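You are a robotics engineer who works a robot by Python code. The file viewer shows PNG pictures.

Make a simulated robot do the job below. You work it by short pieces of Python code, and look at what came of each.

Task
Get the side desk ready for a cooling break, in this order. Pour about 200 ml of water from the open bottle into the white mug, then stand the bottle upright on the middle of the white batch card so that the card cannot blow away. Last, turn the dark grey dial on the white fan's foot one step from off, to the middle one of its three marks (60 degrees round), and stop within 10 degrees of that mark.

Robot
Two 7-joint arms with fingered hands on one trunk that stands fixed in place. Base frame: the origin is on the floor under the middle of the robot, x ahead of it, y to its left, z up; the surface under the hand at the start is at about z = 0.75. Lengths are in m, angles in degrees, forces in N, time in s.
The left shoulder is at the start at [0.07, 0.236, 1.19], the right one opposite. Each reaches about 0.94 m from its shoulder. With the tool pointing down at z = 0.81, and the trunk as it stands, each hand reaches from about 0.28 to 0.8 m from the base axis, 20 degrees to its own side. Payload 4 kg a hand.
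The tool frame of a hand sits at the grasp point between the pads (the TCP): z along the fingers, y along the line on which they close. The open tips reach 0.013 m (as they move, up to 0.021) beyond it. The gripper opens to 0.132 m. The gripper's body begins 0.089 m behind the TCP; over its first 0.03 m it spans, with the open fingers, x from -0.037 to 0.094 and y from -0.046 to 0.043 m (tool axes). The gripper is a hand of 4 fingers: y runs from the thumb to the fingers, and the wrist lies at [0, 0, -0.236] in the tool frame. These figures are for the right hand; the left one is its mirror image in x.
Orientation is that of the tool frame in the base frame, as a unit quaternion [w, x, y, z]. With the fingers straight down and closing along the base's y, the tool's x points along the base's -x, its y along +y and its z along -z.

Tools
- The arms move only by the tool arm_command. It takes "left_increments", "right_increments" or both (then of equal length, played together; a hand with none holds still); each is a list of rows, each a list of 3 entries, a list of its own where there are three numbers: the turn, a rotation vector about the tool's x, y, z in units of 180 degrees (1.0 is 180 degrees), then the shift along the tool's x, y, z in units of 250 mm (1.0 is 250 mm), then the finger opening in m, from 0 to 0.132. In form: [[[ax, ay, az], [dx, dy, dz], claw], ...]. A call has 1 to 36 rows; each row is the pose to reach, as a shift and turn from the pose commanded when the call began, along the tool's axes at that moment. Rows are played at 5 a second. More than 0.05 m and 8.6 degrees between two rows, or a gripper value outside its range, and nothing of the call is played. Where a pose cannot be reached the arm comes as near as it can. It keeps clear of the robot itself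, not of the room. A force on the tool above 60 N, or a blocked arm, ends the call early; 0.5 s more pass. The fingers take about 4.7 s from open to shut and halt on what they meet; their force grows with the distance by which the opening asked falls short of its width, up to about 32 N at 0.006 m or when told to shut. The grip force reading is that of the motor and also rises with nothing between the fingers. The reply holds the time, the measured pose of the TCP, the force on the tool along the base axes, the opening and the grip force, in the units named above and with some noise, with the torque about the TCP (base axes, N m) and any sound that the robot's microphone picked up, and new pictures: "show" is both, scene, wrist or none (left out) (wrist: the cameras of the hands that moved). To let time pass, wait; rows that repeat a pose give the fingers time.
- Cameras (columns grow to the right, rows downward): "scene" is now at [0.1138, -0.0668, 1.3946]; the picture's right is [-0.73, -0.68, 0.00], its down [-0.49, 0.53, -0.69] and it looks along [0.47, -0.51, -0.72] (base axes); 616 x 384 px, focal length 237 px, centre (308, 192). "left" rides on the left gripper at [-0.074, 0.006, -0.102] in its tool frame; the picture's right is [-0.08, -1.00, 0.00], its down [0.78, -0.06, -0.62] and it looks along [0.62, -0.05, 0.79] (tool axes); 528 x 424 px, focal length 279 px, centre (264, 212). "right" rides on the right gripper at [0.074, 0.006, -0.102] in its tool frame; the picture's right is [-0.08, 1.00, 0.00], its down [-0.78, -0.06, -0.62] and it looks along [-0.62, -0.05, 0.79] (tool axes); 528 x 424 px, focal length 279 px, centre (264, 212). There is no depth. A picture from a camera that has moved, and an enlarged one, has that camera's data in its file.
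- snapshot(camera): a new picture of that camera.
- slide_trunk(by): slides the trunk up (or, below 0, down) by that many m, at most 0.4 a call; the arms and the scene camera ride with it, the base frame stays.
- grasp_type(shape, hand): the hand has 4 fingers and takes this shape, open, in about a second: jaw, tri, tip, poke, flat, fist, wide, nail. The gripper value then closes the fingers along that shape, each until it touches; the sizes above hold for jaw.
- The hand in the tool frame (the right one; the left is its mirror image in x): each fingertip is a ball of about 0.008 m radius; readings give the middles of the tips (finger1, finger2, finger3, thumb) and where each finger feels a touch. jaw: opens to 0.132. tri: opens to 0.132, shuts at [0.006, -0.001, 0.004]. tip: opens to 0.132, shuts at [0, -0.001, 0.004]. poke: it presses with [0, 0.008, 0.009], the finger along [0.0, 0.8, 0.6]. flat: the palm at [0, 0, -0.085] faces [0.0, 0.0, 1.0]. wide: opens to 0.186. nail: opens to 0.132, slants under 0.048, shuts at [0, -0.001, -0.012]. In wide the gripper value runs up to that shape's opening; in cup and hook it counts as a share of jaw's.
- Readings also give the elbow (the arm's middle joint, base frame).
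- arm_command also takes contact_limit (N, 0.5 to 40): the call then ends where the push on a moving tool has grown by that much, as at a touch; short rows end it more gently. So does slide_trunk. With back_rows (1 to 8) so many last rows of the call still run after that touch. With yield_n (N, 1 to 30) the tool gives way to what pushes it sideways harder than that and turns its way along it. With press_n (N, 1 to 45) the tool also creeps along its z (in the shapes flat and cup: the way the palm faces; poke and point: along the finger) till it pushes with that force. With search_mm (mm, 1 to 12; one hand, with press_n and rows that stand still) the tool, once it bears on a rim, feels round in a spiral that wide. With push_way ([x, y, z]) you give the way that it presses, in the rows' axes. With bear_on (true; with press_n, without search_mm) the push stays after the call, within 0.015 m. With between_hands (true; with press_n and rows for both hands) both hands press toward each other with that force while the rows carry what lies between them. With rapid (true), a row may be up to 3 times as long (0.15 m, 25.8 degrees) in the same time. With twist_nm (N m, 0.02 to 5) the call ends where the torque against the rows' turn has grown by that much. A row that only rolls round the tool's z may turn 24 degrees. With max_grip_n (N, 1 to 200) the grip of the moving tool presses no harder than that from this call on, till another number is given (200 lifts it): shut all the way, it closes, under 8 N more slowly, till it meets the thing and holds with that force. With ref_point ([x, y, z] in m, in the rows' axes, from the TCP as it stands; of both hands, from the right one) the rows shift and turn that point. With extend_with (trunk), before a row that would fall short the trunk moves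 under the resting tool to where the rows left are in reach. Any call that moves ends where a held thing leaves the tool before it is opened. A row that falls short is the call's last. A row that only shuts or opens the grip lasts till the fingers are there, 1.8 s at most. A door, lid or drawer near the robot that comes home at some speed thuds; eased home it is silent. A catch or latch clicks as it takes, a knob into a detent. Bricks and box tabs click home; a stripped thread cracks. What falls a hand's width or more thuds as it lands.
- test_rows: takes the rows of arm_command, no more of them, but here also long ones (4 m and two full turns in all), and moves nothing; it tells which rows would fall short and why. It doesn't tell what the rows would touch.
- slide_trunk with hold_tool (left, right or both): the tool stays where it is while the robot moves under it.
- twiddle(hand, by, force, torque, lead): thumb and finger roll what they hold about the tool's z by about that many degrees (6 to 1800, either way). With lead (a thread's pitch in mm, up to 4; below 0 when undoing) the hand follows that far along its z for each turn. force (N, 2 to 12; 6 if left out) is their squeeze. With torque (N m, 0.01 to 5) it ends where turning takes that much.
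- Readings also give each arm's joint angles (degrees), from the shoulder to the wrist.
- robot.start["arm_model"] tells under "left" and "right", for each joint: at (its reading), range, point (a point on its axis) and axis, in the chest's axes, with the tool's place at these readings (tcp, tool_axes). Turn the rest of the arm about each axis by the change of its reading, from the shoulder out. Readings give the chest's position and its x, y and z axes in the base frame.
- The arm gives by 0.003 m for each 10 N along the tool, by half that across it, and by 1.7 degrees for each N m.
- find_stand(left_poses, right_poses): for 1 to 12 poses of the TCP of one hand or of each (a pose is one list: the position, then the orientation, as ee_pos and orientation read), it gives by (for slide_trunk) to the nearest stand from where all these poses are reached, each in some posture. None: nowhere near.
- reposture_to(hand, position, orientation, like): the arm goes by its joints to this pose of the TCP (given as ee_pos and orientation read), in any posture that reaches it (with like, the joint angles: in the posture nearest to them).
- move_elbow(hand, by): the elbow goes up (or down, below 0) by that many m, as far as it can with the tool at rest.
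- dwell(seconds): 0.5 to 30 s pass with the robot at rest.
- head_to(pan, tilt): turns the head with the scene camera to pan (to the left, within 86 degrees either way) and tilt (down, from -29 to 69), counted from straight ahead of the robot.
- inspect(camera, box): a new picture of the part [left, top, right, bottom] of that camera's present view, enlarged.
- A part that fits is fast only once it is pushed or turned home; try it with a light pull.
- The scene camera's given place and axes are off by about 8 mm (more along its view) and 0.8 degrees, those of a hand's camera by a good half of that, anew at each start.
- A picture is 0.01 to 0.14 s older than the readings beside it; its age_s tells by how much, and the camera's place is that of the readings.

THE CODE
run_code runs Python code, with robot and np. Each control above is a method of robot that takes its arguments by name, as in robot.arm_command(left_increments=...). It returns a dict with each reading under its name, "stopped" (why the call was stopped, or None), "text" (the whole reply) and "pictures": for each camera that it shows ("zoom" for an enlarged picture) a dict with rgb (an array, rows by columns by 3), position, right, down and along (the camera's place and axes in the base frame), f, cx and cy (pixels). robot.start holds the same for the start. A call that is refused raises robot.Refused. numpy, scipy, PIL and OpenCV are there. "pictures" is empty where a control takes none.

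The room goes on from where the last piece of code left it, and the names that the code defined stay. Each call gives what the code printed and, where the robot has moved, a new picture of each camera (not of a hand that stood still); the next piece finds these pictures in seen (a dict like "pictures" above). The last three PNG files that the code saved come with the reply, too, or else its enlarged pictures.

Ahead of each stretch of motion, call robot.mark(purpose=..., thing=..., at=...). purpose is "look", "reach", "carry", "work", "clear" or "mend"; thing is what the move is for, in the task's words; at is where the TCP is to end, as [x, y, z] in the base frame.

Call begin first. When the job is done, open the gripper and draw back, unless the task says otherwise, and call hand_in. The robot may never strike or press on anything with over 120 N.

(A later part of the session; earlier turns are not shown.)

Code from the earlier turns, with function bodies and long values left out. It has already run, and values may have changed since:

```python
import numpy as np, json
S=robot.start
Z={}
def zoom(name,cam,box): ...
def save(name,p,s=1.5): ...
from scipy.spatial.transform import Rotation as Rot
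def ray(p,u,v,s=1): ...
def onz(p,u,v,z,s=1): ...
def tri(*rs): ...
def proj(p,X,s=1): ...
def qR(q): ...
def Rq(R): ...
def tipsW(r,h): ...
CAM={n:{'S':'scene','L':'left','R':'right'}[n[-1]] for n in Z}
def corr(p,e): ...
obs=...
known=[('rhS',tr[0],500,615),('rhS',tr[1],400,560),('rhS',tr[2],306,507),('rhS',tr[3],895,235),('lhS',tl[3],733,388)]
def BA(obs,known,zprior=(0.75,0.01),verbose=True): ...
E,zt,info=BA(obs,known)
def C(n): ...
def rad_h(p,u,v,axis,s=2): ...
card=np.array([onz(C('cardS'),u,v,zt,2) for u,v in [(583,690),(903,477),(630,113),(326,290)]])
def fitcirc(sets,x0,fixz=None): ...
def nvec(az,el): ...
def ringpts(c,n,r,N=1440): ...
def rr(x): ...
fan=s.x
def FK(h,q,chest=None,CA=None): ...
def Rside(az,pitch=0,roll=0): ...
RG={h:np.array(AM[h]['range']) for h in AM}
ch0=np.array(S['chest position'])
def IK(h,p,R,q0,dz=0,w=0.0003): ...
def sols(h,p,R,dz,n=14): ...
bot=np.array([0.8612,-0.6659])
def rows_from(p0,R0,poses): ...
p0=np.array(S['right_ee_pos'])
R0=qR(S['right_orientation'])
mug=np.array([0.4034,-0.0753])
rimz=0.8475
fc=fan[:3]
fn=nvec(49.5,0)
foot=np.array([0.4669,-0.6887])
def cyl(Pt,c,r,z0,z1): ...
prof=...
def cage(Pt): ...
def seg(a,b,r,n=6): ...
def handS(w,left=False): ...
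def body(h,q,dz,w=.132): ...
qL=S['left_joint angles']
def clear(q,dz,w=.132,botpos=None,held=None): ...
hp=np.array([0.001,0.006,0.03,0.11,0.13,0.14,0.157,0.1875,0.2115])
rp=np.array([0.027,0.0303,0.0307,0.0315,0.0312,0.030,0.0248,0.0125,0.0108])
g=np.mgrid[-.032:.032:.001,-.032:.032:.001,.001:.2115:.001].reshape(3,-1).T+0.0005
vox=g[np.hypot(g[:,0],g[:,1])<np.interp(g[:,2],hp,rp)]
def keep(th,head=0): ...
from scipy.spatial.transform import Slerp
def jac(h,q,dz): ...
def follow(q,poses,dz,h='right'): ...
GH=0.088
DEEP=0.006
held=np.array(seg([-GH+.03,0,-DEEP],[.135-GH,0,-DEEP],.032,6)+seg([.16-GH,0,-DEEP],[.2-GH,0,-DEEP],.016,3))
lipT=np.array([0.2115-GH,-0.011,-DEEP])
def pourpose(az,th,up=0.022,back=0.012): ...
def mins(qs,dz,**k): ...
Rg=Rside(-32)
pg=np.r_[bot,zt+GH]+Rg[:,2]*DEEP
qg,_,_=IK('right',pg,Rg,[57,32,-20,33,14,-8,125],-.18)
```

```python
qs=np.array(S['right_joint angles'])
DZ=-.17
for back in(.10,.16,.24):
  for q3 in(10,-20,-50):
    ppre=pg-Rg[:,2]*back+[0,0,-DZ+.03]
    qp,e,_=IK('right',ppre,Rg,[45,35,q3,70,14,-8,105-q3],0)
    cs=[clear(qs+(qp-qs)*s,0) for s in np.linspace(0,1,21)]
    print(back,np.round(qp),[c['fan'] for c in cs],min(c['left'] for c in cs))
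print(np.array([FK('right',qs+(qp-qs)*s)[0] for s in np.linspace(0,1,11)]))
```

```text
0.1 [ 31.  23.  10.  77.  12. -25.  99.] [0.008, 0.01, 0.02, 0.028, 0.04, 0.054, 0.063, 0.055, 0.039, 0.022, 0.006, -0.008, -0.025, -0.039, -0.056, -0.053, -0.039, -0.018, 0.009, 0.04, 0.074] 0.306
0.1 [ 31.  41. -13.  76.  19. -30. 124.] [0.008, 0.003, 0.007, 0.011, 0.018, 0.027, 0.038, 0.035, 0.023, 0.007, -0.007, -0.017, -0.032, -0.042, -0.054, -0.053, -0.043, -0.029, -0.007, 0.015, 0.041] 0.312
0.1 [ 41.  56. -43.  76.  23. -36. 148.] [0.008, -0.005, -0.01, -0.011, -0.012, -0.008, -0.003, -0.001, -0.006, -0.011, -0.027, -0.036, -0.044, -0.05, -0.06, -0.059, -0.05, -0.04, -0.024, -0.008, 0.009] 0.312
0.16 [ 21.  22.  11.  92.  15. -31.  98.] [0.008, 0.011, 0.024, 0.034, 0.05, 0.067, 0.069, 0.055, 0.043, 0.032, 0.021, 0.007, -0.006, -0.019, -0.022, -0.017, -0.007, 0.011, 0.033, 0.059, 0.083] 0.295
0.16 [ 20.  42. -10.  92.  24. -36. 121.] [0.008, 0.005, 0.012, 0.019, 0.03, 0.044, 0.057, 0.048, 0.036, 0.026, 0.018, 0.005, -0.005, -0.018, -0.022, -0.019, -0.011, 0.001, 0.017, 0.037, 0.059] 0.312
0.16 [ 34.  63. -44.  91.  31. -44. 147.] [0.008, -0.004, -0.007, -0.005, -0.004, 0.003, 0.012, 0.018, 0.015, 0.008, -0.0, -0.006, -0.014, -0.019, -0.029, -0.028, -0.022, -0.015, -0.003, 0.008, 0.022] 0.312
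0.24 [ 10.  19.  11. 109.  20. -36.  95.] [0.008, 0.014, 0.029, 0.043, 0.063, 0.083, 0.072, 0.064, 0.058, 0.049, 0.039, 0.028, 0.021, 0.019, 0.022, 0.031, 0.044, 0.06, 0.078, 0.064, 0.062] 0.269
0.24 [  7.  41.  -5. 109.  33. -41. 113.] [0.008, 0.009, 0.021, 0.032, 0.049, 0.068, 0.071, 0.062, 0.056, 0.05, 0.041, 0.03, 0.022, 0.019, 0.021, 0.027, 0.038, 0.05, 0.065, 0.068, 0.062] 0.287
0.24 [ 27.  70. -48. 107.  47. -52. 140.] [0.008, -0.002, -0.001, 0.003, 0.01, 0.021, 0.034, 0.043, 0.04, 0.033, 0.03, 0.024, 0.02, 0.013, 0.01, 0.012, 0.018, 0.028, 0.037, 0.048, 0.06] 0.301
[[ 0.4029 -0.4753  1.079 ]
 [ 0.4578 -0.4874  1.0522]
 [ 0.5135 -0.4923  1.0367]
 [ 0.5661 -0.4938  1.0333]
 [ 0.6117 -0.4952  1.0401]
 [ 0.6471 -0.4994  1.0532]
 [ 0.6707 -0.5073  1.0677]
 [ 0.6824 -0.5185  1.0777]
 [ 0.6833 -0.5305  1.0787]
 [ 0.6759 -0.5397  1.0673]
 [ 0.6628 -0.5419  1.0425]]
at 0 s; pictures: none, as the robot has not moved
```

```python
def ss(s): return s*s*(3-2*s)
for ppre,az in(([.68,-.44,1.05],-22),([.66,-.47,1.05],-28),([.7,-.5,1.05],-28)):
  for q3 in(10,-10):
    qp,e,_=IK('right',np.array(ppre),Rside(az),[15,20,q3,100,14,-30,105-q3],0)
    cs=[clear(qs+(qp-qs)*s,0) for s in np.linspace(0,1,21)]
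    print(ppre,np.round(qp),[c['fan'] for c in cs],min(c['left'] for c in cs))
  poses=[FK('right',qs+(qp-qs)*s)[:2]+(.132,) for s in np.linspace(0,1,31)[1:]]
  o=follow(qs,poses,0);print('  follow',np.round(o[-1][0]),max(e for q,e in o),[clear(q,0)['fan'] for q,e in o[::2]])
  print('  ',robot.test_rows(right_increments=rows_from(p0,R0,poses))['text'][:300])
  ap=[(np.array(ppre)+(pg-np.array(ppre)-[0,0,DZ])*s+[0,0,DZ],Rside(az+(-32-az)*s)) for s in np.linspace(0,1,10)]
  for qq in(qp,o[-1][0]):
    o2=follow(qq,ap,DZ);print('   appr',np.round(o2[-1][0]),mins([q for q,e in o2],DZ),FK('right',o2[0][0],ch0+[0,0,DZ])[2][3],FK('right',o2[-1][0],ch0+[0,0,DZ])[2][3])
```

```text
[0.68, -0.44, 1.05] [ 10.  15.   6. 115.  17. -38.  93.] [0.008, 0.012, 0.027, 0.042, 0.062, 0.077, 0.067, 0.062, 0.058, 0.05, 0.04, 0.035, 0.036, 0.042, 0.053, 0.068, 0.086, 0.107, 0.129, 0.145, 0.146] 0.238
[0.68, -0.44, 1.05] [  9.  27.  -3. 115.  25. -40. 102.] [0.008, 0.01, 0.024, 0.036, 0.055, 0.077, 0.068, 0.062, 0.059, 0.052, 0.042, 0.037, 0.037, 0.042, 0.052, 0.063, 0.079, 0.098, 0.119, 0.142, 0.146] 0.238
  follow [-65. 122.  22. 112.  56. -66. 171.] 0.0008295504880022547 [0.008, 0.024, 0.042, 0.07, 0.068, 0.061, 0.055, 0.046, 0.039, 0.038, 0.044, 0.049, 0.057, 0.064, 0.074]
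   right hand would fall short: row 28, 29, 30 (row 28: joint 3 at its end (1 is at the shoulder); short by 0.007 m and 203.0 degrees; another posture of the arm reaches the last pose; with extend_with the robot looks for a place from which the rows are in reach)
right fingertips at the last pose, as n
   appr [ 55.  28.  -5.  32.  11.  -3. 110.] {'fan': 0.104, 'foot': 0.075, 'desk': -0.027, 'mug': 0.168, 'left': 0.238} [ 0.1478 -0.3913  0.7189] [ 0.3401 -0.3954  0.8701]
   appr [-65. 107.  39.  89.  21. -40. 171.] {'fan': -0.028, 'foot': 0.082, 'desk': 0.058, 'mug': 0.194, 'left': 0.239} [ 0.2563 -0.5252  1.0765] [ 0.1866 -0.5634  1.049 ]
[0.66, -0.47, 1.05] [  9.  14.   6. 116.  24. -38.  87.] [0.008, 0.014, 0.03, 0.047, 0.07, 0.078, 0.07, 0.065, 0.06, 0.051, 0.042, 0.037, 0.039, 0.045, 0.056, 0.071, 0.09, 0.11, 0.123, 0.113, 0.113] 0.241
[0.66, -0.47, 1.05] [  8.  25.  -2. 115.  32. -41.  96.] [0.008, 0.012, 0.027, 0.042, 0.063, 0.079, 0.07, 0.065, 0.061, 0.053, 0.043, 0.038, 0.039, 0.044, 0.054, 0.067, 0.083, 0.102, 0.123, 0.115, 0.113] 0.246
  follow [  8.  22.   0. 116.  30. -40.  93.] 0.0001274838920640086 [0.009, 0.027, 0.048, 0.079, 0.07, 0.064, 0.057, 0.045, 0.039, 0.042, 0.054, 0.071, 0.096, 0.125, 0.113]
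   right hand would fall short: row 28, 29, 30 (row 28: joint 3 at its end (1 is at the shoulder); short by 0.009 m and 198.0 degrees; another posture of the arm reaches the last pose; with extend_with the robot looks for a place from which the rows are in reach)
right fingertips at the last pose, as n
   appr [ 55.  28.  -5.  32.  11.  -3. 109.] {'fan': 0.104, 'foot': 0.075, 'desk': -0.028, 'mug': 0.165, 'left': 0.246} [ 0.1435 -0.3845  0.7145] [ 0.3404 -0.3946  0.8698]
   appr [ 55.  27.  -1.  32.  10.  -3. 106.] {'fan': 0.105, 'foot': 0.077, 'desk': -0.032, 'mug': 0.163, 'left': 0.246} [ 0.1454 -0.3657  0.7065] [ 0.3415 -0.3915  0.8687]
[0.7, -0.5, 1.05] [ 15.  16.   8. 107.  19. -36.  93.] [0.008, 0.013, 0.027, 0.04, 0.061, 0.079, 0.067, 0.058, 0.053, 0.043, 0.033, 0.022, 0.016, 0.018, 0.026, 0.038, 0.054, 0.074, 0.096, 0.112, 0.116] 0.266
[0.7, -0.5, 1.05] [ 13.  29.  -2. 106.  26. -39. 103.] [0.008, 0.01, 0.023, 0.034, 0.052, 0.072, 0.066, 0.057, 0.052, 0.044, 0.034, 0.023, 0.018, 0.018, 0.025, 0.034, 0.048, 0.066, 0.087, 0.11, 0.116] 0.273
  follow [-65. 117.  24. 108.  51. -65. 171.] 0.02483519826346178 [0.008, 0.023, 0.039, 0.065, 0.066, 0.055, 0.048, 0.037, 0.024, 0.017, 0.018, 0.023, 0.028, 0.039, 0.049]
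   right hand would fall short: row 28 (row 28: joint 3 at its end (1 is at the shoulder); short by 0.008 m and 218.0 degrees; another posture of the arm reaches the last pose; with extend_with the robot looks for a place from which the rows are in reach)
right fingertips at the last pose, as now bent 
   appr [ 55.  28.  -6.  32.  11.  -3. 110.] {'fan': 0.104, 'foot': 0.075, 'desk': -0.026, 'mug': 0.201, 'left': 0.273} [ 0.1706 -0.4014  0.7313] [ 0.3401 -0.3958  0.8706]
   appr [-65. 106.  40.  89.  20. -40. 171.] {'fan': -0.028, 'foot': 0.08, 'desk': 0.061, 'mug': 0.232, 'left': 0.272} [ 0.2355 -0.5392  1.0673] [ 0.1848 -0.564   1.0485]
at 0 s; pictures: scene
```

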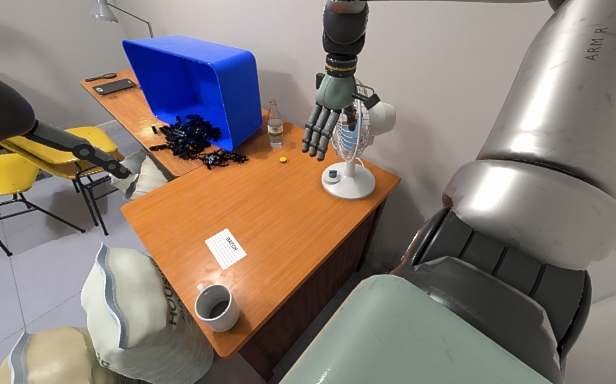

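```python
def rows_from(p0,R0,poses):
    out=[];prev=np.zeros(3)
    for p,R,w in poses:
        v=Rot.from_matrix(R0.T@R).as_rotvec();n=np.linalg.norm(v)
        if n>1e-6:
            v2=v-2*np.pi*v/n
            if np.linalg.norm(v2-prev)<np.linalg.norm(v-prev):v=v2
        prev=v;out.append([(v/np.pi).tolist(),(R0.T@(np.array(p)-p0)/0.25).tolist(),float(w)])
    return out
for DZ in(-.165,-.18):
 for back,up in((.06,.03),(.06,.06),(.04,.04)):
  for q3 in(-15,-35,-55):
    ppre=pg-Rg[:,2]*back+[0,0,up]
    qp,e,_=IK('right',ppre,Rg,[45,35-q3*.3,q3,60,14,-8,105-q3],DZ)
    o2=follow(qp,[(ppre+(pg-ppre)*s,Rg) for s in np.linspace(0,1,6)],DZ)
    print(DZ,back,up,np.round(qp),np.round(o2[-1][0]),mins([q for q,e in o2],DZ),FK('right',qp,ch0+[0,0,DZ])[2][3])
```

```text
-0.165 0.06 0.03 [ 38.  37. -13.  64.  16. -23. 121.] [ 56.  30. -17.  30.  14.  -4. 121.] {'fan': 0.093, 'foot': 0.068, 'desk': 0.019, 'mug': 0.22, 'left': 0.291} [ 0.2686 -0.4377  0.8233]
-0.165 0.06 0.03 [ 43.  46. -32.  63.  19. -27. 139.] [ 58.  34. -36.  29.  17.  -8. 138.] {'fan': 0.07, 'foot': 0.059, 'desk': 0.026, 'mug': 0.233, 'left': 0.298} [ 0.2607 -0.4741  0.8581]
-0.165 0.06 0.03 [ 51.  53. -52.  63.  20. -31. 154.] [ 62.  37. -55.  29.  18. -12. 154.] {'fan': 0.047, 'foot': 0.054, 'desk': 0.026, 'mug': 0.243, 'left': 0.304} [ 0.2599 -0.4969  0.895 ]
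-0.165 0.06 0.06 [ 40.  38. -12.  66.  14. -26. 121.] [ 56.  30. -17.  30.  14.  -4. 121.] {'fan': 0.079, 'foot': 0.071, 'desk': 0.028, 'mug': 0.22, 'left': 0.291} [ 0.2708 -0.4435  0.8314]
-0.165 0.06 0.06 [ 44.  47. -31.  66.  17. -30. 139.] [ 58.  34. -36.  29.  17.  -8. 138.] {'fan': 0.055, 'foot': 0.063, 'desk': 0.026, 'mug': 0.233, 'left': 0.298} [ 0.2606 -0.4809  0.868 ]
-0.165 0.06 0.06 [ 53.  54. -51.  66.  17. -33. 154.] [ 62.  37. -55.  29.  18. -12. 154.] {'fan': 0.033, 'foot': 0.059, 'desk': 0.026, 'mug': 0.243, 'left': 0.303} [ 0.2579 -0.5037  0.9063]
-0.165 0.04 0.04 [ 43.  36. -14.  57.  14. -20. 121.] [ 56.  30. -17.  30.  14.  -4. 121.] {'fan': 0.085, 'foot': 0.071, 'desk': 0.028, 'mug': 0.22, 'left': 0.29} [ 0.2879 -0.4332  0.8393]
-0.165 0.04 0.04 [ 47.  44. -33.  57.  17. -24. 138.] [ 58.  34. -36.  29.  17.  -8. 138.] {'fan': 0.065, 'foot': 0.063, 'desk': 0.026, 'mug': 0.233, 'left': 0.298} [ 0.2795 -0.4654  0.8687]
-0.165 0.04 0.04 [ 55.  50. -52.  57.  18. -28. 154.] [ 62.  37. -55.  29.  18. -12. 155.] {'fan': 0.044, 'foot': 0.059, 'desk': 0.026, 'mug': 0.243, 'left': 0.303} [ 0.2773 -0.4865  0.9013]
-0.18 0.06 0.03 [ 39.  37. -12.  65.  15. -24. 121.] [ 55.  31. -17.  34.  13.  -7. 121.] {'fan': 0.094, 'foot': 0.065, 'desk': 0.009, 'mug': 0.222, 'left': 0.295} [ 0.2695 -0.4407  0.8122]
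-0.18 0.06 0.03 [ 43.  47. -32.  65.  18. -28. 139.] [ 58.  36. -36.  33.  16. -11. 138.] {'fan': 0.071, 'foot': 0.056, 'desk': 0.023, 'mug': 0.235, 'left': 0.305} [ 0.2605 -0.4777  0.848 ]
-0.18 0.06 0.03 [ 52.  53. -52.  65.  19. -32. 154.] [ 62.  39. -54.  33.  17. -15. 154.] {'fan': 0.047, 'foot': 0.051, 'desk': 0.024, 'mug': 0.246, 'left': 0.31} [ 0.2588 -0.5005  0.8857]
-0.18 0.06 0.06 [ 41.  38. -12.  67.  13. -28. 121.] [ 55.  31. -17.  34.  13.  -7. 121.] {'fan': 0.08, 'foot': 0.068, 'desk': 0.018, 'mug': 0.222, 'left': 0.295} [ 0.2724 -0.4459  0.8208]
-0.18 0.06 0.06 [ 45.  48. -31.  67.  15. -31. 139.] [ 58.  36. -36.  33.  16. -11. 138.] {'fan': 0.056, 'foot': 0.06, 'desk': 0.023, 'mug': 0.235, 'left': 0.305} [ 0.2611 -0.4838  0.8581]
-0.18 0.06 0.06 [ 54.  55. -51.  67.  16. -34. 154.] [ 62.  39. -54.  33.  17. -15. 154.] {'fan': 0.033, 'foot': 0.056, 'desk': 0.024, 'mug': 0.246, 'left': 0.31} [ 0.2574 -0.5065  0.8969]
-0.18 0.04 0.04 [ 44.  36. -13.  59.  13. -22. 121.] [ 55.  31. -17.  34.  13.  -7. 120.] {'fan': 0.086, 'foot': 0.068, 'desk': 0.017, 'mug': 0.222, 'left': 0.295} [ 0.2885 -0.4361  0.8282]
-0.18 0.04 0.04 [ 48.  45. -32.  58.  16. -26. 138.] [ 58.  36. -36.  33.  16. -11. 138.] {'fan': 0.065, 'foot': 0.06, 'desk': 0.023, 'mug': 0.235, 'left': 0.305} [ 0.2791 -0.4689  0.8585]
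-0.18 0.04 0.04 [ 55.  51. -52.  58.  17. -29. 154.] [ 62.  39. -54.  33.  17. -15. 154.] {'fan': 0.044, 'foot': 0.056, 'desk': 0.024, 'mug': 0.246, 'left': 0.31} [ 0.2761 -0.4902  0.8919]
at 0 s; pictures: none, as the robot has not moved
```

```python
DZ=-.17
ppre=pg-Rg[:,2]*.065+[0,0,.04]
qpre,e,_=IK('right',ppre,Rg,[42,43,-25,64,18,-26,132],DZ);print(qpre,ppre)
def bez(Pn,s):
    Pn=[np.array(p,float) for p in Pn]
    while len(Pn)>1:Pn=[a+(b-a)*s for a,b in zip(Pn[:-1],Pn[1:])]
    return Pn[0]
for f in(.55,.7,.85):
  for pm in([.72,-.38,1.08],[.78,-.42,1.08]):
    qm0=qs+(qpre-qs)*f;tm,Rm,_=FK('right',qm0)
    a=np.arctan2(pm[1]+.236,pm[0]-.07)-np.arctan2(tm[1]+.236,tm[0]-.07)
    Rm=Rot.from_euler('z',a).as_matrix()@Rm
    sl=Slerp([0,1],Rot.from_matrix([R0,Rm]))
    poses=[(bez([p0,p0+[.09,.11,0],pm],s),sl(s).as_matrix(),.132) for s in np.linspace(0,1,21)[1:]]
    o=follow(qs,poses,0);qm=o[-1][0]
    print(f,pm,'z',Rm[:,2],'rot',np.degrees(Rot.from_matrix(R0.T@Rm).magnitude()).round(),np.round(qm),round(max(e for q,e in o),4),[clear(q,0)['fan'] for q,e in o[::2]],mins([q for q,e in o],0)['left'])
    print('    rep',[clear(qm+(qpre-qm)*s,0)['fan'] for s in np.linspace(0,1,11)],mins([qm+(qpre-qm)*s for s in np.linspace(0,1,11)],0,botpos=bot))
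    print('   ',robot.test_rows(right_increments=rows_from(p0,R0,poses))['text'].split('\n')[0])
```

```text
[ 40.2801  43.9313 -24.2459  66.4751  17.5059 -27.6355 132.5873] [ 0.8112 -0.6346  0.8825]
0.55 [0.72, -0.38, 1.08] z [ 0.9005  0.3399 -0.2713] rot 101.0 [-45. 110.  27. 102.   6.  -2. 106.] 0.0 [0.016, 0.036, 0.055, 0.072, 0.092, 0.102, 0.09, 0.082, 0.071, 0.056] 0.244
    rep [0.052, 0.014, -0.014, -0.044, -0.071, -0.085, -0.102, -0.093, -0.066, -0.022, 0.025] {'fan': -0.102, 'foot': 0.176, 'desk': 0.201, 'mug': 0.341, 'bot': 0.063, 'left': 0.261}
    every row is in reach
0.55 [0.78, -0.42, 1.08] z [ 0.912   0.3076 -0.2713] rot 103.0 [-58. 117.  36.  86.   8.   4. 111.] 0.0 [0.016, 0.035, 0.053, 0.07, 0.088, 0.095, 0.081, 0.072, 0.055, 0.041] 0.253
    rep [0.039, -0.003, -0.028, -0.04, -0.035, -0.044, -0.08, -0.118, -0.094, -0.034, 0.025] {'fan': -0.118, 'foot': 0.166, 'desk': 0.199, 'mug': 0.341, 'bot': 0.053, 'left': 0.321}
    every row is in reach
0.7 [0.72, -0.38, 1.08] z [ 0.9814  0.1745 -0.0808] rot 132.0 [ 16.  41.   6. 107. -30. -23.  85.] 0.0 [0.016, 0.037, 0.054, 0.073, 0.084, 0.073, 0.061, 0.054, 0.037, 0.04] 0.245
    rep [0.052, 0.049, 0.046, 0.044, 0.041, 0.039, 0.036, 0.035, 0.033, 0.029, 0.025] {'fan': 0.025, 'foot': 0.199, 'desk': 0.181, 'mug': 0.339, 'bot': 0.07, 'left': 0.257}
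    every row is in reach
0.7 [0.78, -0.42, 1.08] z [ 0.9869  0.1395 -0.0808] rot 133.0 [ 29.  51. -12.  92. -20. -16.  90.] 0.0 [0.016, 0.037, 0.052, 0.071, 0.079, 0.064, 0.05, 0.041, 0.019, 0.015] 0.259
    rep [0.025, 0.023, 0.021, 0.02, 0.02, 0.02, 0.021, 0.022, 0.023, 0.024, 0.025] {'fan': 0.02, 'foot': 0.199, 'desk': 0.201, 'mug': 0.341, 'bot': 0.076, 'left': 0.318}
    every row is in reach
0.85 [0.72, -0.38, 1.08] z [ 0.9989 -0.0466  0.008 ] rot 162.0 [ 16.  16.  14. 111. -19. -36.  84.] 0.0002 [0.016, 0.039, 0.055, 0.07, 0.065, 0.049, 0.044, 0.042, 0.046, 0.09] 0.244
    rep [0.124, 0.124, 0.124, 0.12, 0.112, 0.103, 0.091, 0.077, 0.061, 0.044, 0.025] {'fan': 0.025, 'foot': 0.199, 'desk': 0.119, 'mug': 0.229, 'bot': 0.06, 'left': 0.244}
    every row is in reach
0.85 [0.78, -0.42, 1.08] z [ 0.9966 -0.0821  0.008 ] rot 163.0 [ 24.  23.   8.  97. -14. -30.  86.] 0.0003 [0.016, 0.038, 0.053, 0.067, 0.059, 0.038, 0.031, 0.017, 0.024, 0.07] 0.266
    rep [0.102, 0.101, 0.098, 0.093, 0.087, 0.08, 0.071, 0.06, 0.049, 0.037, 0.025] {'fan': 0.025, 'foot': 0.199, 'desk': 0.122, 'mug': 0.251, 'bot': 0.063, 'left': 0.28}
    every row is in reach
at 0 s; pictures: scene
```

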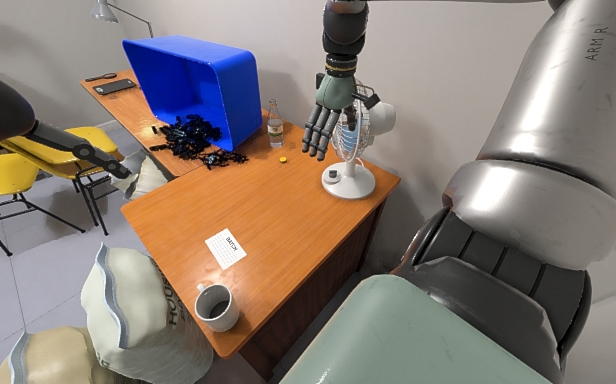

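```python
res_=[]
for pt in([.70,-.40,1.08],[.76,-.36,1.08],[.78,-.42,1.08],[.74,-.45,1.08],[.8,-.36,1.08]):
 for az in(-15,-32):
  for q3 in(-5,-22):
    qp,e,_=IK('right',np.array(pt),Rside(az),[25,28-q3*.6,q3,90,14,-30,105-q3],0)
    cs=[clear(qs+(qp-qs)*s,0)['fan'] for s in np.linspace(0,1,21)]
    print(pt,az,np.round(qp),cs[:4],min(cs[4:]),'low',clear(qp,DZ))
print()
for pm,pit in(([.48,-.36,1.08],20),([.55,-.32,1.08],35),([.5,-.28,1.08],30),([.6,-.3,1.08],50)):
    Rm=Rot.from_euler('z',35,degrees=True).as_matrix()@Rot.from_euler('y',-pit,degrees=True).as_matrix()@R0@Rot.from_euler('z',35+pit*.8,degrees=True).as_matrix()
    sl=Slerp([0,1],Rot.from_matrix([R0,Rm]))
    poses=[(bez([p0,pm],s),sl(s).as_matrix(),.132) for s in np.linspace(0,1,11)[1:]]
    o=follow(qs,poses,0);qm=o[-1][0]
    print(pm,np.round(qm),round(max(e for q,e in o),4),mins([q for q,e in o],0))
    qp,e,_=IK('right',np.array([.81,-.56,1.06]),Rside(-28),[35,40,-22,75,14,-30,127],0)
    print('    rep',np.round(qp),[clear(qm+(qp-qm)*s,0)['fan'] for s in np.linspace(0,1,11)],clear(qp,DZ))
```

```text
[0.7, -0.4, 1.08] -15 [ 13.  30.  -5. 115.  16. -43. 110.] [0.008, 0.008, 0.02, 0.03] 0.044 low {'fan': 0.193, 'foot': 0.199, 'desk': -0.001, 'mug': 0.172, 'left': 0.215}
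[0.7, -0.4, 1.08] -15 [ 16.  45. -18. 115.  23. -45. 123.] [0.008, 0.005, 0.013, 0.022] 0.034 low {'fan': 0.172, 'foot': 0.174, 'desk': 0.023, 'mug': 0.184, 'left': 0.215}
[0.7, -0.4, 1.08] -32 [ 23.  15. -15. 109.  53. -39.  74.] [0.008, 0.014, 0.03, 0.05] 0.032 low {'fan': 0.202, 'foot': 0.208, 'desk': -0.028, 'mug': 0.07, 'left': 0.142}
[0.7, -0.4, 1.08] -32 [ 26.  26. -27. 108.  62. -45.  82.] [0.008, 0.011, 0.025, 0.043] 0.031 low {'fan': 0.202, 'foot': 0.208, 'desk': -0.019, 'mug': 0.077, 'left': 0.152}
[0.76, -0.36, 1.08] -15 [ 24.  24. -14. 104.  22. -41. 104.] [0.008, 0.007, 0.017, 0.026] 0.023 low {'fan': 0.233, 'foot': 0.22, 'desk': -0.02, 'mug': 0.136, 'left': 0.183}
[0.76, -0.36, 1.08] -15 [ 28.  36. -27. 104.  27. -44. 116.] [0.008, 0.003, 0.01, 0.016] 0.024 low {'fan': 0.195, 'foot': 0.183, 'desk': 0.001, 'mug': 0.148, 'left': 0.183}
[0.76, -0.36, 1.08] -32 [ 32.  10. -20.  96.  54. -35.  76.] [0.008, 0.013, 0.026, 0.045] 0.008 low {'fan': 0.27, 'foot': 0.27, 'desk': -0.037, 'mug': 0.053, 'left': 0.113}
[0.76, -0.36, 1.08] -32 [ 36.  20. -32.  94.  61. -43.  85.] [0.008, 0.009, 0.02, 0.035] 0.006 low {'fan': 0.259, 'foot': 0.23, 'desk': -0.029, 'mug': 0.065, 'left': 0.125}
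[0.78, -0.42, 1.08] -15 [ 25.  28.  -7.  98.  10. -37. 112.] [0.008, 0.006, 0.014, 0.021] 0.008 low {'fan': 0.182, 'foot': 0.173, 'desk': -0.016, 'mug': 0.198, 'left': 0.242}
[0.78, -0.42, 1.08] -15 [ 29.  40. -21.  98.  15. -39. 126.] [0.008, 0.002, 0.007, 0.012] 0.01 low {'fan': 0.152, 'foot': 0.149, 'desk': 0.013, 'mug': 0.213, 'left': 0.242}
[0.78, -0.42, 1.08] -32 [ 33.  18. -17.  91.  45. -38.  88.] [0.008, 0.01, 0.022, 0.035] -0.001 low {'fan': 0.238, 'foot': 0.239, 'desk': -0.033, 'mug': 0.117, 'left': 0.168}
[0.78, -0.42, 1.08] -32 [ 37.  29. -32.  90.  50. -45. 100.] [0.008, 0.005, 0.014, 0.023] -0.003 low {'fan': 0.212, 'foot': 0.188, 'desk': -0.01, 'mug': 0.137, 'left': 0.182}
[0.74, -0.45, 1.08] -15 [ 18.  32.  -1. 105.   5. -38. 117.] [0.008, 0.006, 0.016, 0.024] 0.019 low {'fan': 0.148, 'foot': 0.151, 'desk': -0.003, 'mug': 0.227, 'left': 0.264}
[0.74, -0.45, 1.08] -15 [ 20.  46. -15. 104.  13. -39. 131.] [0.008, 0.003, 0.009, 0.015] 0.021 low {'fan': 0.128, 'foot': 0.135, 'desk': 0.028, 'mug': 0.238, 'left': 0.264}
[0.74, -0.45, 1.08] -32 [ 27.  22. -14. 100.  43. -41.  89.] [0.008, 0.01, 0.023, 0.037] 0.014 low {'fan': 0.189, 'foot': 0.196, 'desk': -0.029, 'mug': 0.138, 'left': 0.191}
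[0.74, -0.45, 1.08] -32 [ 31.  35. -28.  99.  49. -47. 101.] [0.008, 0.006, 0.016, 0.026] 0.013 low {'fan': 0.189, 'foot': 0.182, 'desk': -0.005, 'mug': 0.151, 'left': 0.206}
[0.8, -0.36, 1.08] -15 [ 30.  22. -15.  96.  20. -38. 104.] [0.008, 0.006, 0.015, 0.021] 0.006 low {'fan': 0.233, 'foot': 0.217, 'desk': -0.024, 'mug': 0.144, 'left': 0.192}
[0.8, -0.36, 1.08] -15 [ 34.  33. -28.  95.  24. -41. 118.] [0.008, 0.002, 0.007, 0.012] 0.007 low {'fan': 0.193, 'foot': 0.179, 'desk': -0.0, 'mug': 0.16, 'left': 0.194}
[0.8, -0.36, 1.08] -32 [ 37.  10. -21.  86.  51. -34.  82.] [0.008, 0.011, 0.022, 0.037] -0.009 low {'fan': 0.295, 'foot': 0.273, 'desk': -0.038, 'mug': 0.067, 'left': 0.124}
[0.8, -0.36, 1.08] -32 [ 41.  20. -35.  85.  57. -42.  93.] [0.008, 0.006, 0.014, 0.026] -0.012 low {'fan': 0.24, 'foot': 0.221, 'desk': -0.027, 'mug': 0.087, 'left': 0.138}

[0.48, -0.36, 1.08] [-10. 117.  26. 118. -67.  27.  64.] 0.0 {'fan': 0.017, 'foot': 0.275, 'desk': 0.29, 'mug': 0.291, 'left': 0.198}
    rep [ 36.  40. -21.  77.  19. -32. 126.] [0.128, 0.126, 0.126, 0.092, 0.054, 0.021, -0.015, -0.031, -0.019, 0.017, 0.063] {'fan': 0.113, 'foot': 0.101, 'desk': 0.019, 'mug': 0.27, 'left': 0.327}
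[0.55, -0.32, 1.08] [-19. 113.  31. 117. -52.  18.  79.] 0.0 {'fan': 0.021, 'foot': 0.274, 'desk': 0.273, 'mug': 0.308, 'left': 0.174}
    rep [ 36.  40. -21.  77.  19. -32. 126.] [0.181, 0.154, 0.115, 0.075, 0.038, 0.002, -0.03, -0.039, -0.021, 0.017, 0.063] {'fan': 0.113, 'foot': 0.101, 'desk': 0.019, 'mug': 0.27, 'left': 0.327}
[0.5, -0.28, 1.08] [-15. 116.  32. 127. -55.  18.  85.] 0.0 {'fan': 0.025, 'foot': 0.276, 'desk': 0.279, 'mug': 0.272, 'left': 0.124}
    rep [ 36.  40. -21.  77.  19. -32. 126.] [0.207, 0.204, 0.165, 0.124, 0.083, 0.04, -0.003, -0.024, -0.015, 0.018, 0.063] {'fan': 0.113, 'foot': 0.101, 'desk': 0.019, 'mug': 0.27, 'left': 0.327}
[0.6, -0.3, 1.08] [-27. 108.  32. 116. -36.  10.  88.] 0.0 {'fan': 0.023, 'foot': 0.271, 'desk': 0.257, 'mug': 0.316, 'left': 0.181}
    rep [ 36.  40. -21.  77.  19. -32. 126.] [0.164, 0.127, 0.087, 0.049, 0.013, -0.02, -0.044, -0.042, -0.018, 0.02, 0.063] {'fan': 0.113, 'foot': 0.101, 'desk': 0.019, 'mug': 0.27, 'left': 0.327}
at 0 s; pictures: none, as the robot has not moved
```

```python
cmd={'p':p0.copy(),'R':R0.copy(),'w':.132}
last=S
def rep(r):
    global last;last=r
    print('t',r['t'],'stopped',r['stopped'],'pos',r['right_ee_pos'],'q',r['right_joint angles'],'elbow',r['right_elbow'],'F',r['right_force'],'M',r['right_moment'],'w',r['right_width'],'gf',r['right_gripper_force'],'chest',r['chest position'])
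    print('   err',np.array(r['right_ee_pos'])-cmd['p'],np.degrees(Rot.from_matrix(cmd['R'].T@qR(r['right_orientation'])).as_rotvec()))
    ex=[l for l in r['text'].split('\n') if not l.startswith(('t:','left_','right_ee','right_or','right_force','right_mom','right_wid','right_grip','right_shape','right_fingertips','right_joint','right_elbow','trunk','chest','head'))]
    if ex:print('   ',ex)
def sync(r):
    cmd['p']=np.array(r['right_ee_pos']);cmd['R']=qR(r['right_orientation'])
def test(poses): return robot.test_rows(right_increments=rows_from(cmd['p'],cmd['R'],poses))['text'].split('\n')[0]
def go(poses,**k):
    r=robot.arm_command(right_increments=rows_from(cmd['p'],cmd['R'],poses),**k)
    cmd['p'],cmd['R'],cmd['w']=np.array(poses[-1][0]),poses[-1][1],poses[-1][2]
    rep(r)
    if r['stopped']: sync(r)
    return r
pm=np.array([.48,-.39,1.085])
Rm=Rot.from_euler('z',22,degrees=True).as_matrix()@Rot.from_euler('y',-20,degrees=True).as_matrix()@R0@Rot.from_euler('z',42,degrees=True).as_matrix()
sl=Slerp([0,1],Rot.from_matrix([R0,Rm]))
poses=[(bez([p0,p0+[.02,.05,0],pm],s),sl(s).as_matrix(),.132) for s in (.1,.3,.55,.8,1)]
o=follow(qs,poses,0);qm=o[-1][0];print(np.round(qm,1),[clear(q,0)['fan'] for q,e in o],test(poses))
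pmid=np.array([.70,-.42,1.09]);Rmid=Rside(-14)
qmid,e,_=IK('right',pmid,Rmid,[16,48,-19,115,23,-45,126],0)
print(np.round(qmid),[clear(qm+(qmid-qm)*s,0)['fan'] for s in np.linspace(0,1,16)],clear(qmid,DZ))
print(mins([qmid+(qpre-qmid)*s for s in np.linspace(0,1,11)],DZ,botpos=bot))
robot.mark(purpose='reach',thing='open bottle',at=pg.tolist())
r=go(poses)
```

```text
[ -6.1 116.2  22.6 117.8 -69.4  24.2  64.1] [0.016, 0.034, 0.057, 0.081, 0.102] every row is in reach
[ 15.  50. -16. 115.  17. -44. 131.] [0.102, 0.108, 0.117, 0.13, 0.127, 0.114, 0.105, 0.092, 0.076, 0.065, 0.06, 0.058, 0.062, 0.073, 0.084, 0.101] {'fan': 0.142, 'foot': 0.158, 'desk': 0.042, 'mug': 0.215, 'left': 0.235}
{'fan': 0.075, 'foot': 0.065, 'desk': 0.028, 'mug': 0.215, 'bot': 0.047, 'left': 0.235}
t 2.1 stopped None pos [0.4808, -0.3895, 1.0854] q [-0.7, 121.5, 13.8, 119.4, -61.9, 26.7, 66.3] elbow [0.1032, -0.5308, 1.3775] F [0.5, 0.3, 0.9] M [0.02, 0.01, -0.02] w 0.1317 gf 0.1 chest [0.004, -0.0028, 1.1912]
   err [0.0008 0.0005 0.0004] [-0.0651  0.0679 -0.1024]
    ["right joints allow a turn about the tool's z of: [110.0, -240.0]"]
at 2 s; pictures: scene, right
```

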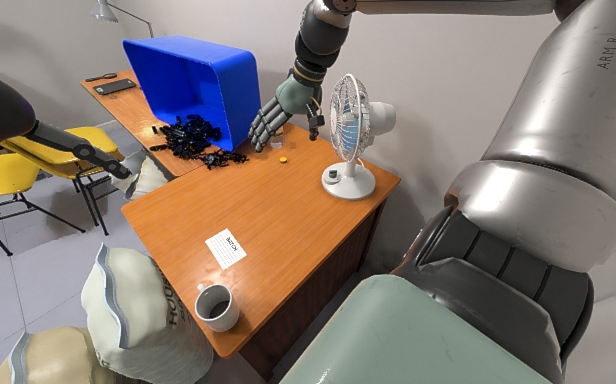

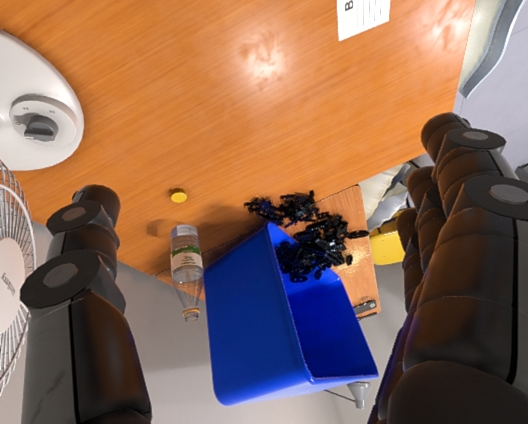

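```python
def zoom(name,cam,box):
    r=robot.inspect(camera=cam,box=box); p=r['pictures']['zoom']; Z[name]=p;CAM[name]=cam
    return p
save('a',zoom('dialR2','right',[0,85,85,155]),2)
save('b',zoom('botR2','right',[120,180,260,330]),2)
save('c',zoom('cardR2','right',[325,0,405,60]),2)
zoom('fanS2','scene',[305,68,405,205])
print(proj(C('botR2'),np.array([info[k][0] for k in('cap','mouth','water','corner')]),2),proj(C('dialR2'),np.array([info[k][0] for k in('m1','m2')]),2),proj(C('cardR2'),card,2))
```

```text
[[465.4358 102.0287]
 [538.6791 790.3716]
 [515.5944 544.0275]
 [309.2423 543.8345]] [[311.6112 297.4387]
 [628.3326 333.3115]] [[  996.6163 -1404.4362]
 [  123.3353 -1015.3654]
 [  190.3624   548.8602]
 [  846.2514   275.7142]]
at 2 s; pictures: a.png, b.png, c.png
```

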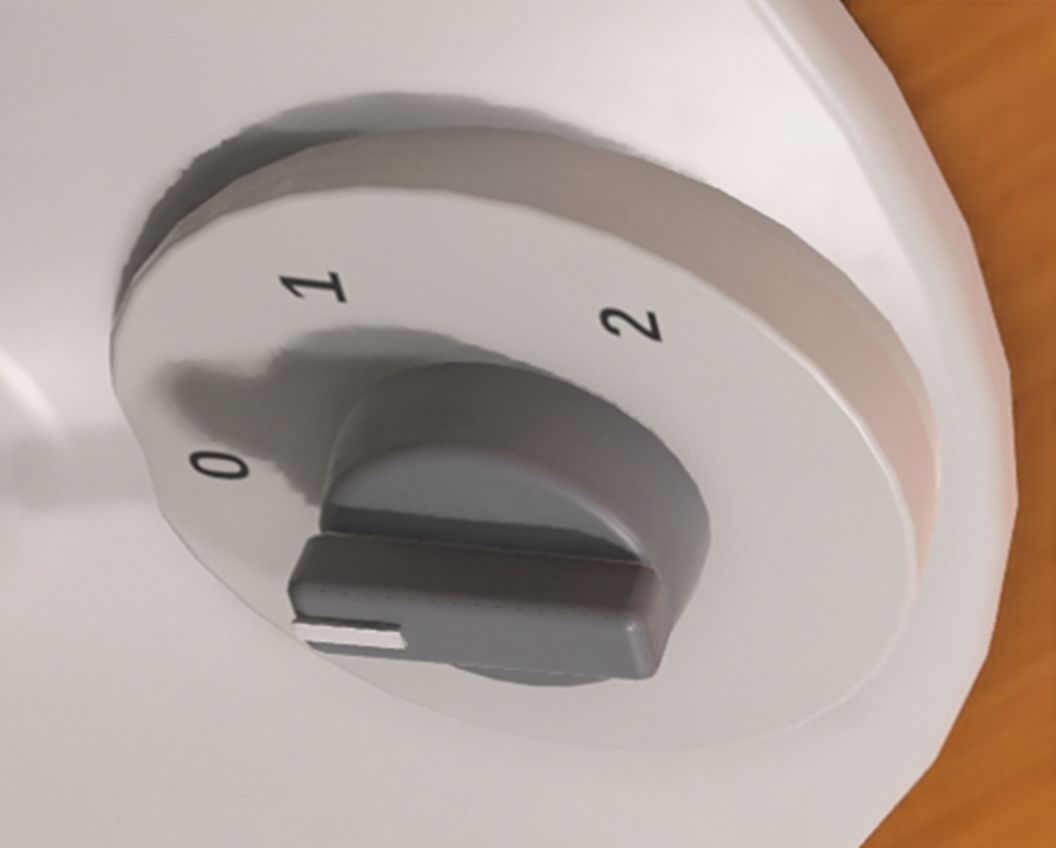

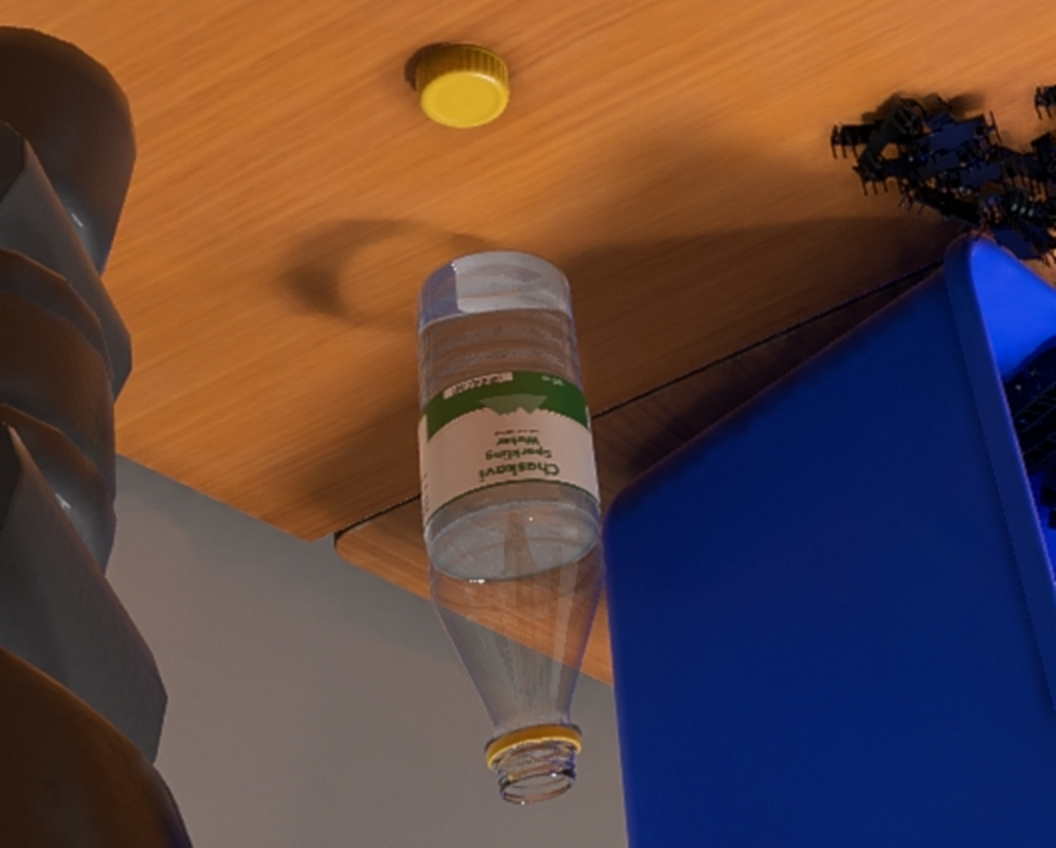

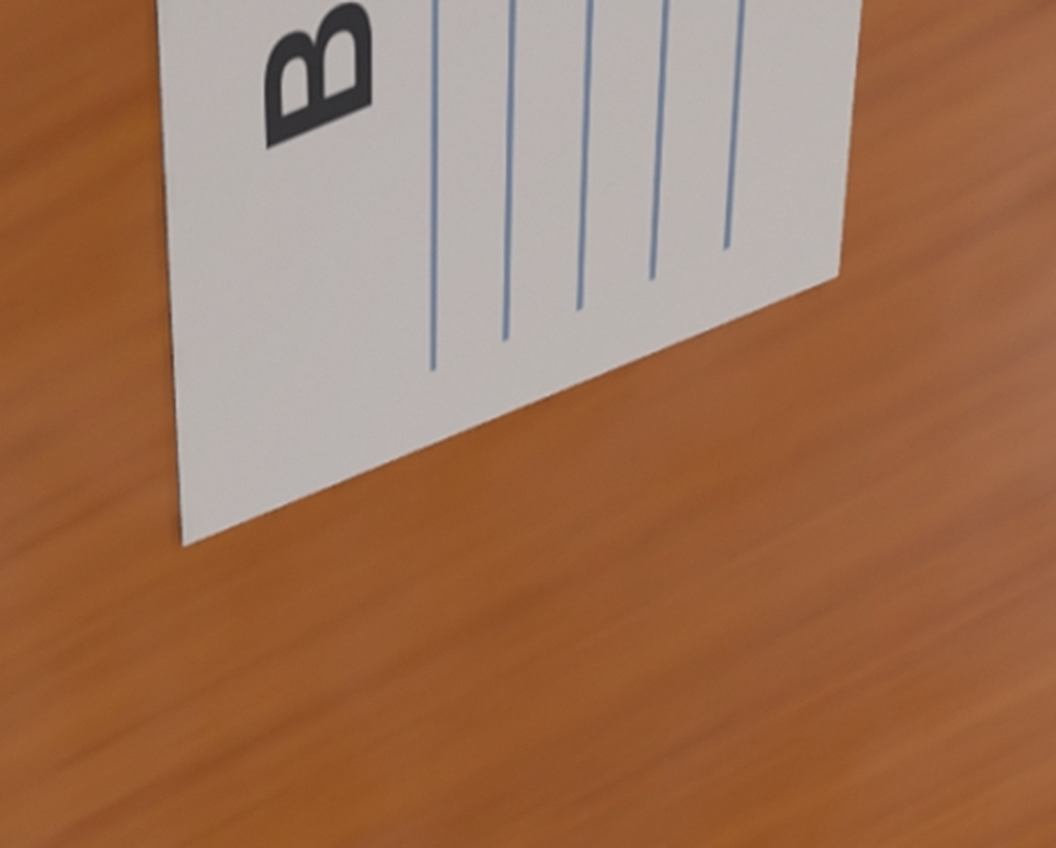

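```python
obs['cap'][0].append(('botR2',464,99));obs['mouth'][0].append(('botR2',538,787));obs['water'][0].append(('botR2',514,540));obs['corner'][0].append(('botR2',306,541))
obs['m1'][0].append(('dialR2',314,288));obs['m2'][0].append(('dialR2',631,324))
obs['m0']=([('dialS',795,361),('dialR2',219,465)],None)
obs['cC']=([('cardS',630,113),('cardR2',183,546)],0);obs['cD']=([('cardS',326,290),('cardR2',839,275)],0)
obs['win']=([('dialS',680,241),('dialR',423,503),('dialR2',403,638)],None)
obs['wout']=([('dialS',735,239),('dialR2',296,630)],None)
E,zt,info=BA(obs,known)
qm=np.array(last['right_joint angles'])
cs=[clear(qm+(qmid-qm)*s,0)['fan'] for s in np.linspace(0,1,16)];print(cs)
if min(cs)>.04:
    r=robot.reposture_to(hand='right',position=pmid.tolist(),orientation=Rq(Rmid),like=qmid.tolist())
    cmd['p'],cmd['R']=pmid,Rmid;rep(r)
save('a',Z['fanS2'],2)
```

```text
cost 7.949033837472847 zt 0.7557457118845603
scene [ 0.9    -4.166   7.5054] [0.5673 0.2393 0.0503]
left [-0.0454 -0.8497 -3.3118] [ 0.1394  0.0484 -0.0054]
right [2.6611 2.6028 1.1129] [ 0.2744  0.4036 -0.2611]
cA [ 0.5058 -0.1406  0.7559] [-0.4 -0.2 -0.   0.1 -0.2 -0.2  0.1]
cB [ 0.4969 -0.2157  0.7557] [-0.1  0.1  0.1  0.1 -0.1]
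l1 [ 0.5117 -0.1547  0.756 ] [ 0.  -0.1 -0.1 -0.2 -0.1 -0.2  0.2]
l5 [ 0.5077 -0.1878  0.7558] [-0.   0.2  0.1 -0.   0.1]
Atop [ 0.5723 -0.2134  0.7562] [ 0.5  1.2 -0.1  0.6  0.4]
corner [ 0.9717 -0.8474  0.7557] [ 0.5 -0.1 -0.  -0.2  0.4  0.2 -0. ]
cap [ 0.747  -0.5968  0.767 ] [ 0.1 -0.1 -0.  -0.1  0.1  0. ]
m1 [ 0.4856 -0.634   0.7882] [-0.3 -0.1 -0.1  0.1 -0.  -0.2]
m2 [ 0.5025 -0.6134  0.7885] [-0.2  0.1 -0.   0.2 -0.1 -0.1]
mouth [ 0.8618 -0.6644  0.9651] [-0.3 -0.2  0.2 -0.2 -0.2  0.2]
water [ 0.8595 -0.6631  0.8727] [-0.   0.2  0.  -0.3  0.1  0.4]
seam [ 0.3909 -0.5735  1.0158] [0. 0. 0. 0.]
scr1 [ 1.0394 -0.2515  0.7562] [-0.  -0.1  0.  -0.1]
scr2 [ 1.1131 -0.248   0.7563] [-0.  -0.1  0.  -0.1]
mug [ 0.4033 -0.0743  0.8444] [ 0.2 -0.3 -0.3  0. ]
m0 [ 0.4944 -0.6591  0.788 ] [-0.2  0.1 -0.1  0. ]
cC [ 0.6233 -0.231   0.7554] [ 0.4 -0.4  0.3 -0.  -0.4]
cD [ 0.632  -0.1556  0.7554] [ 0.2 -0.4  0.2 -0.1 -0.4]
win [ 0.5077 -0.6428  0.8153] [-0.1  0.3  0.2 -0.4 -0.1  0.5]
wout [ 0.502  -0.6494  0.8152] [-0.1  0.1 -0.   0. ]
k0 [ 0.3837 -0.4026  1.071 ] [-0.1 -0.3]
k1 [ 0.4058 -0.4026  1.0717] [ 0.5 -0.4]
k2 [ 0.43   -0.4027  1.0705] [-0.1  0. ]
k3 [ 0.4066 -0.5515  1.0722] [-0.1 -0.6]
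k4 [ 0.4857 -0.082   1.1694] [-0.   0.1]
[0.104, 0.112, 0.124, 0.138, 0.134, 0.122, 0.112, 0.097, 0.082, 0.07, 0.064, 0.061, 0.064, 0.073, 0.085, 0.101]
t 5.8 stopped None pos [0.6998, -0.4202, 1.0902] q [69.8, 74.7, -89.2, 115.0, 31.1, -50.7, 159.6] elbow [0.1875, -0.5634, 1.1501] F [-0.4, -0.6, 0.0] M [0.0, -0.01, 0.02] w 0.1318 gf 0.0 chest [0.0045, -0.0022, 1.1889]
   err [-0.0002 -0.0002  0.0002] [ 0.1922 -0.      0.    ]
at 6 s; pictures: scene, right, a.png
```

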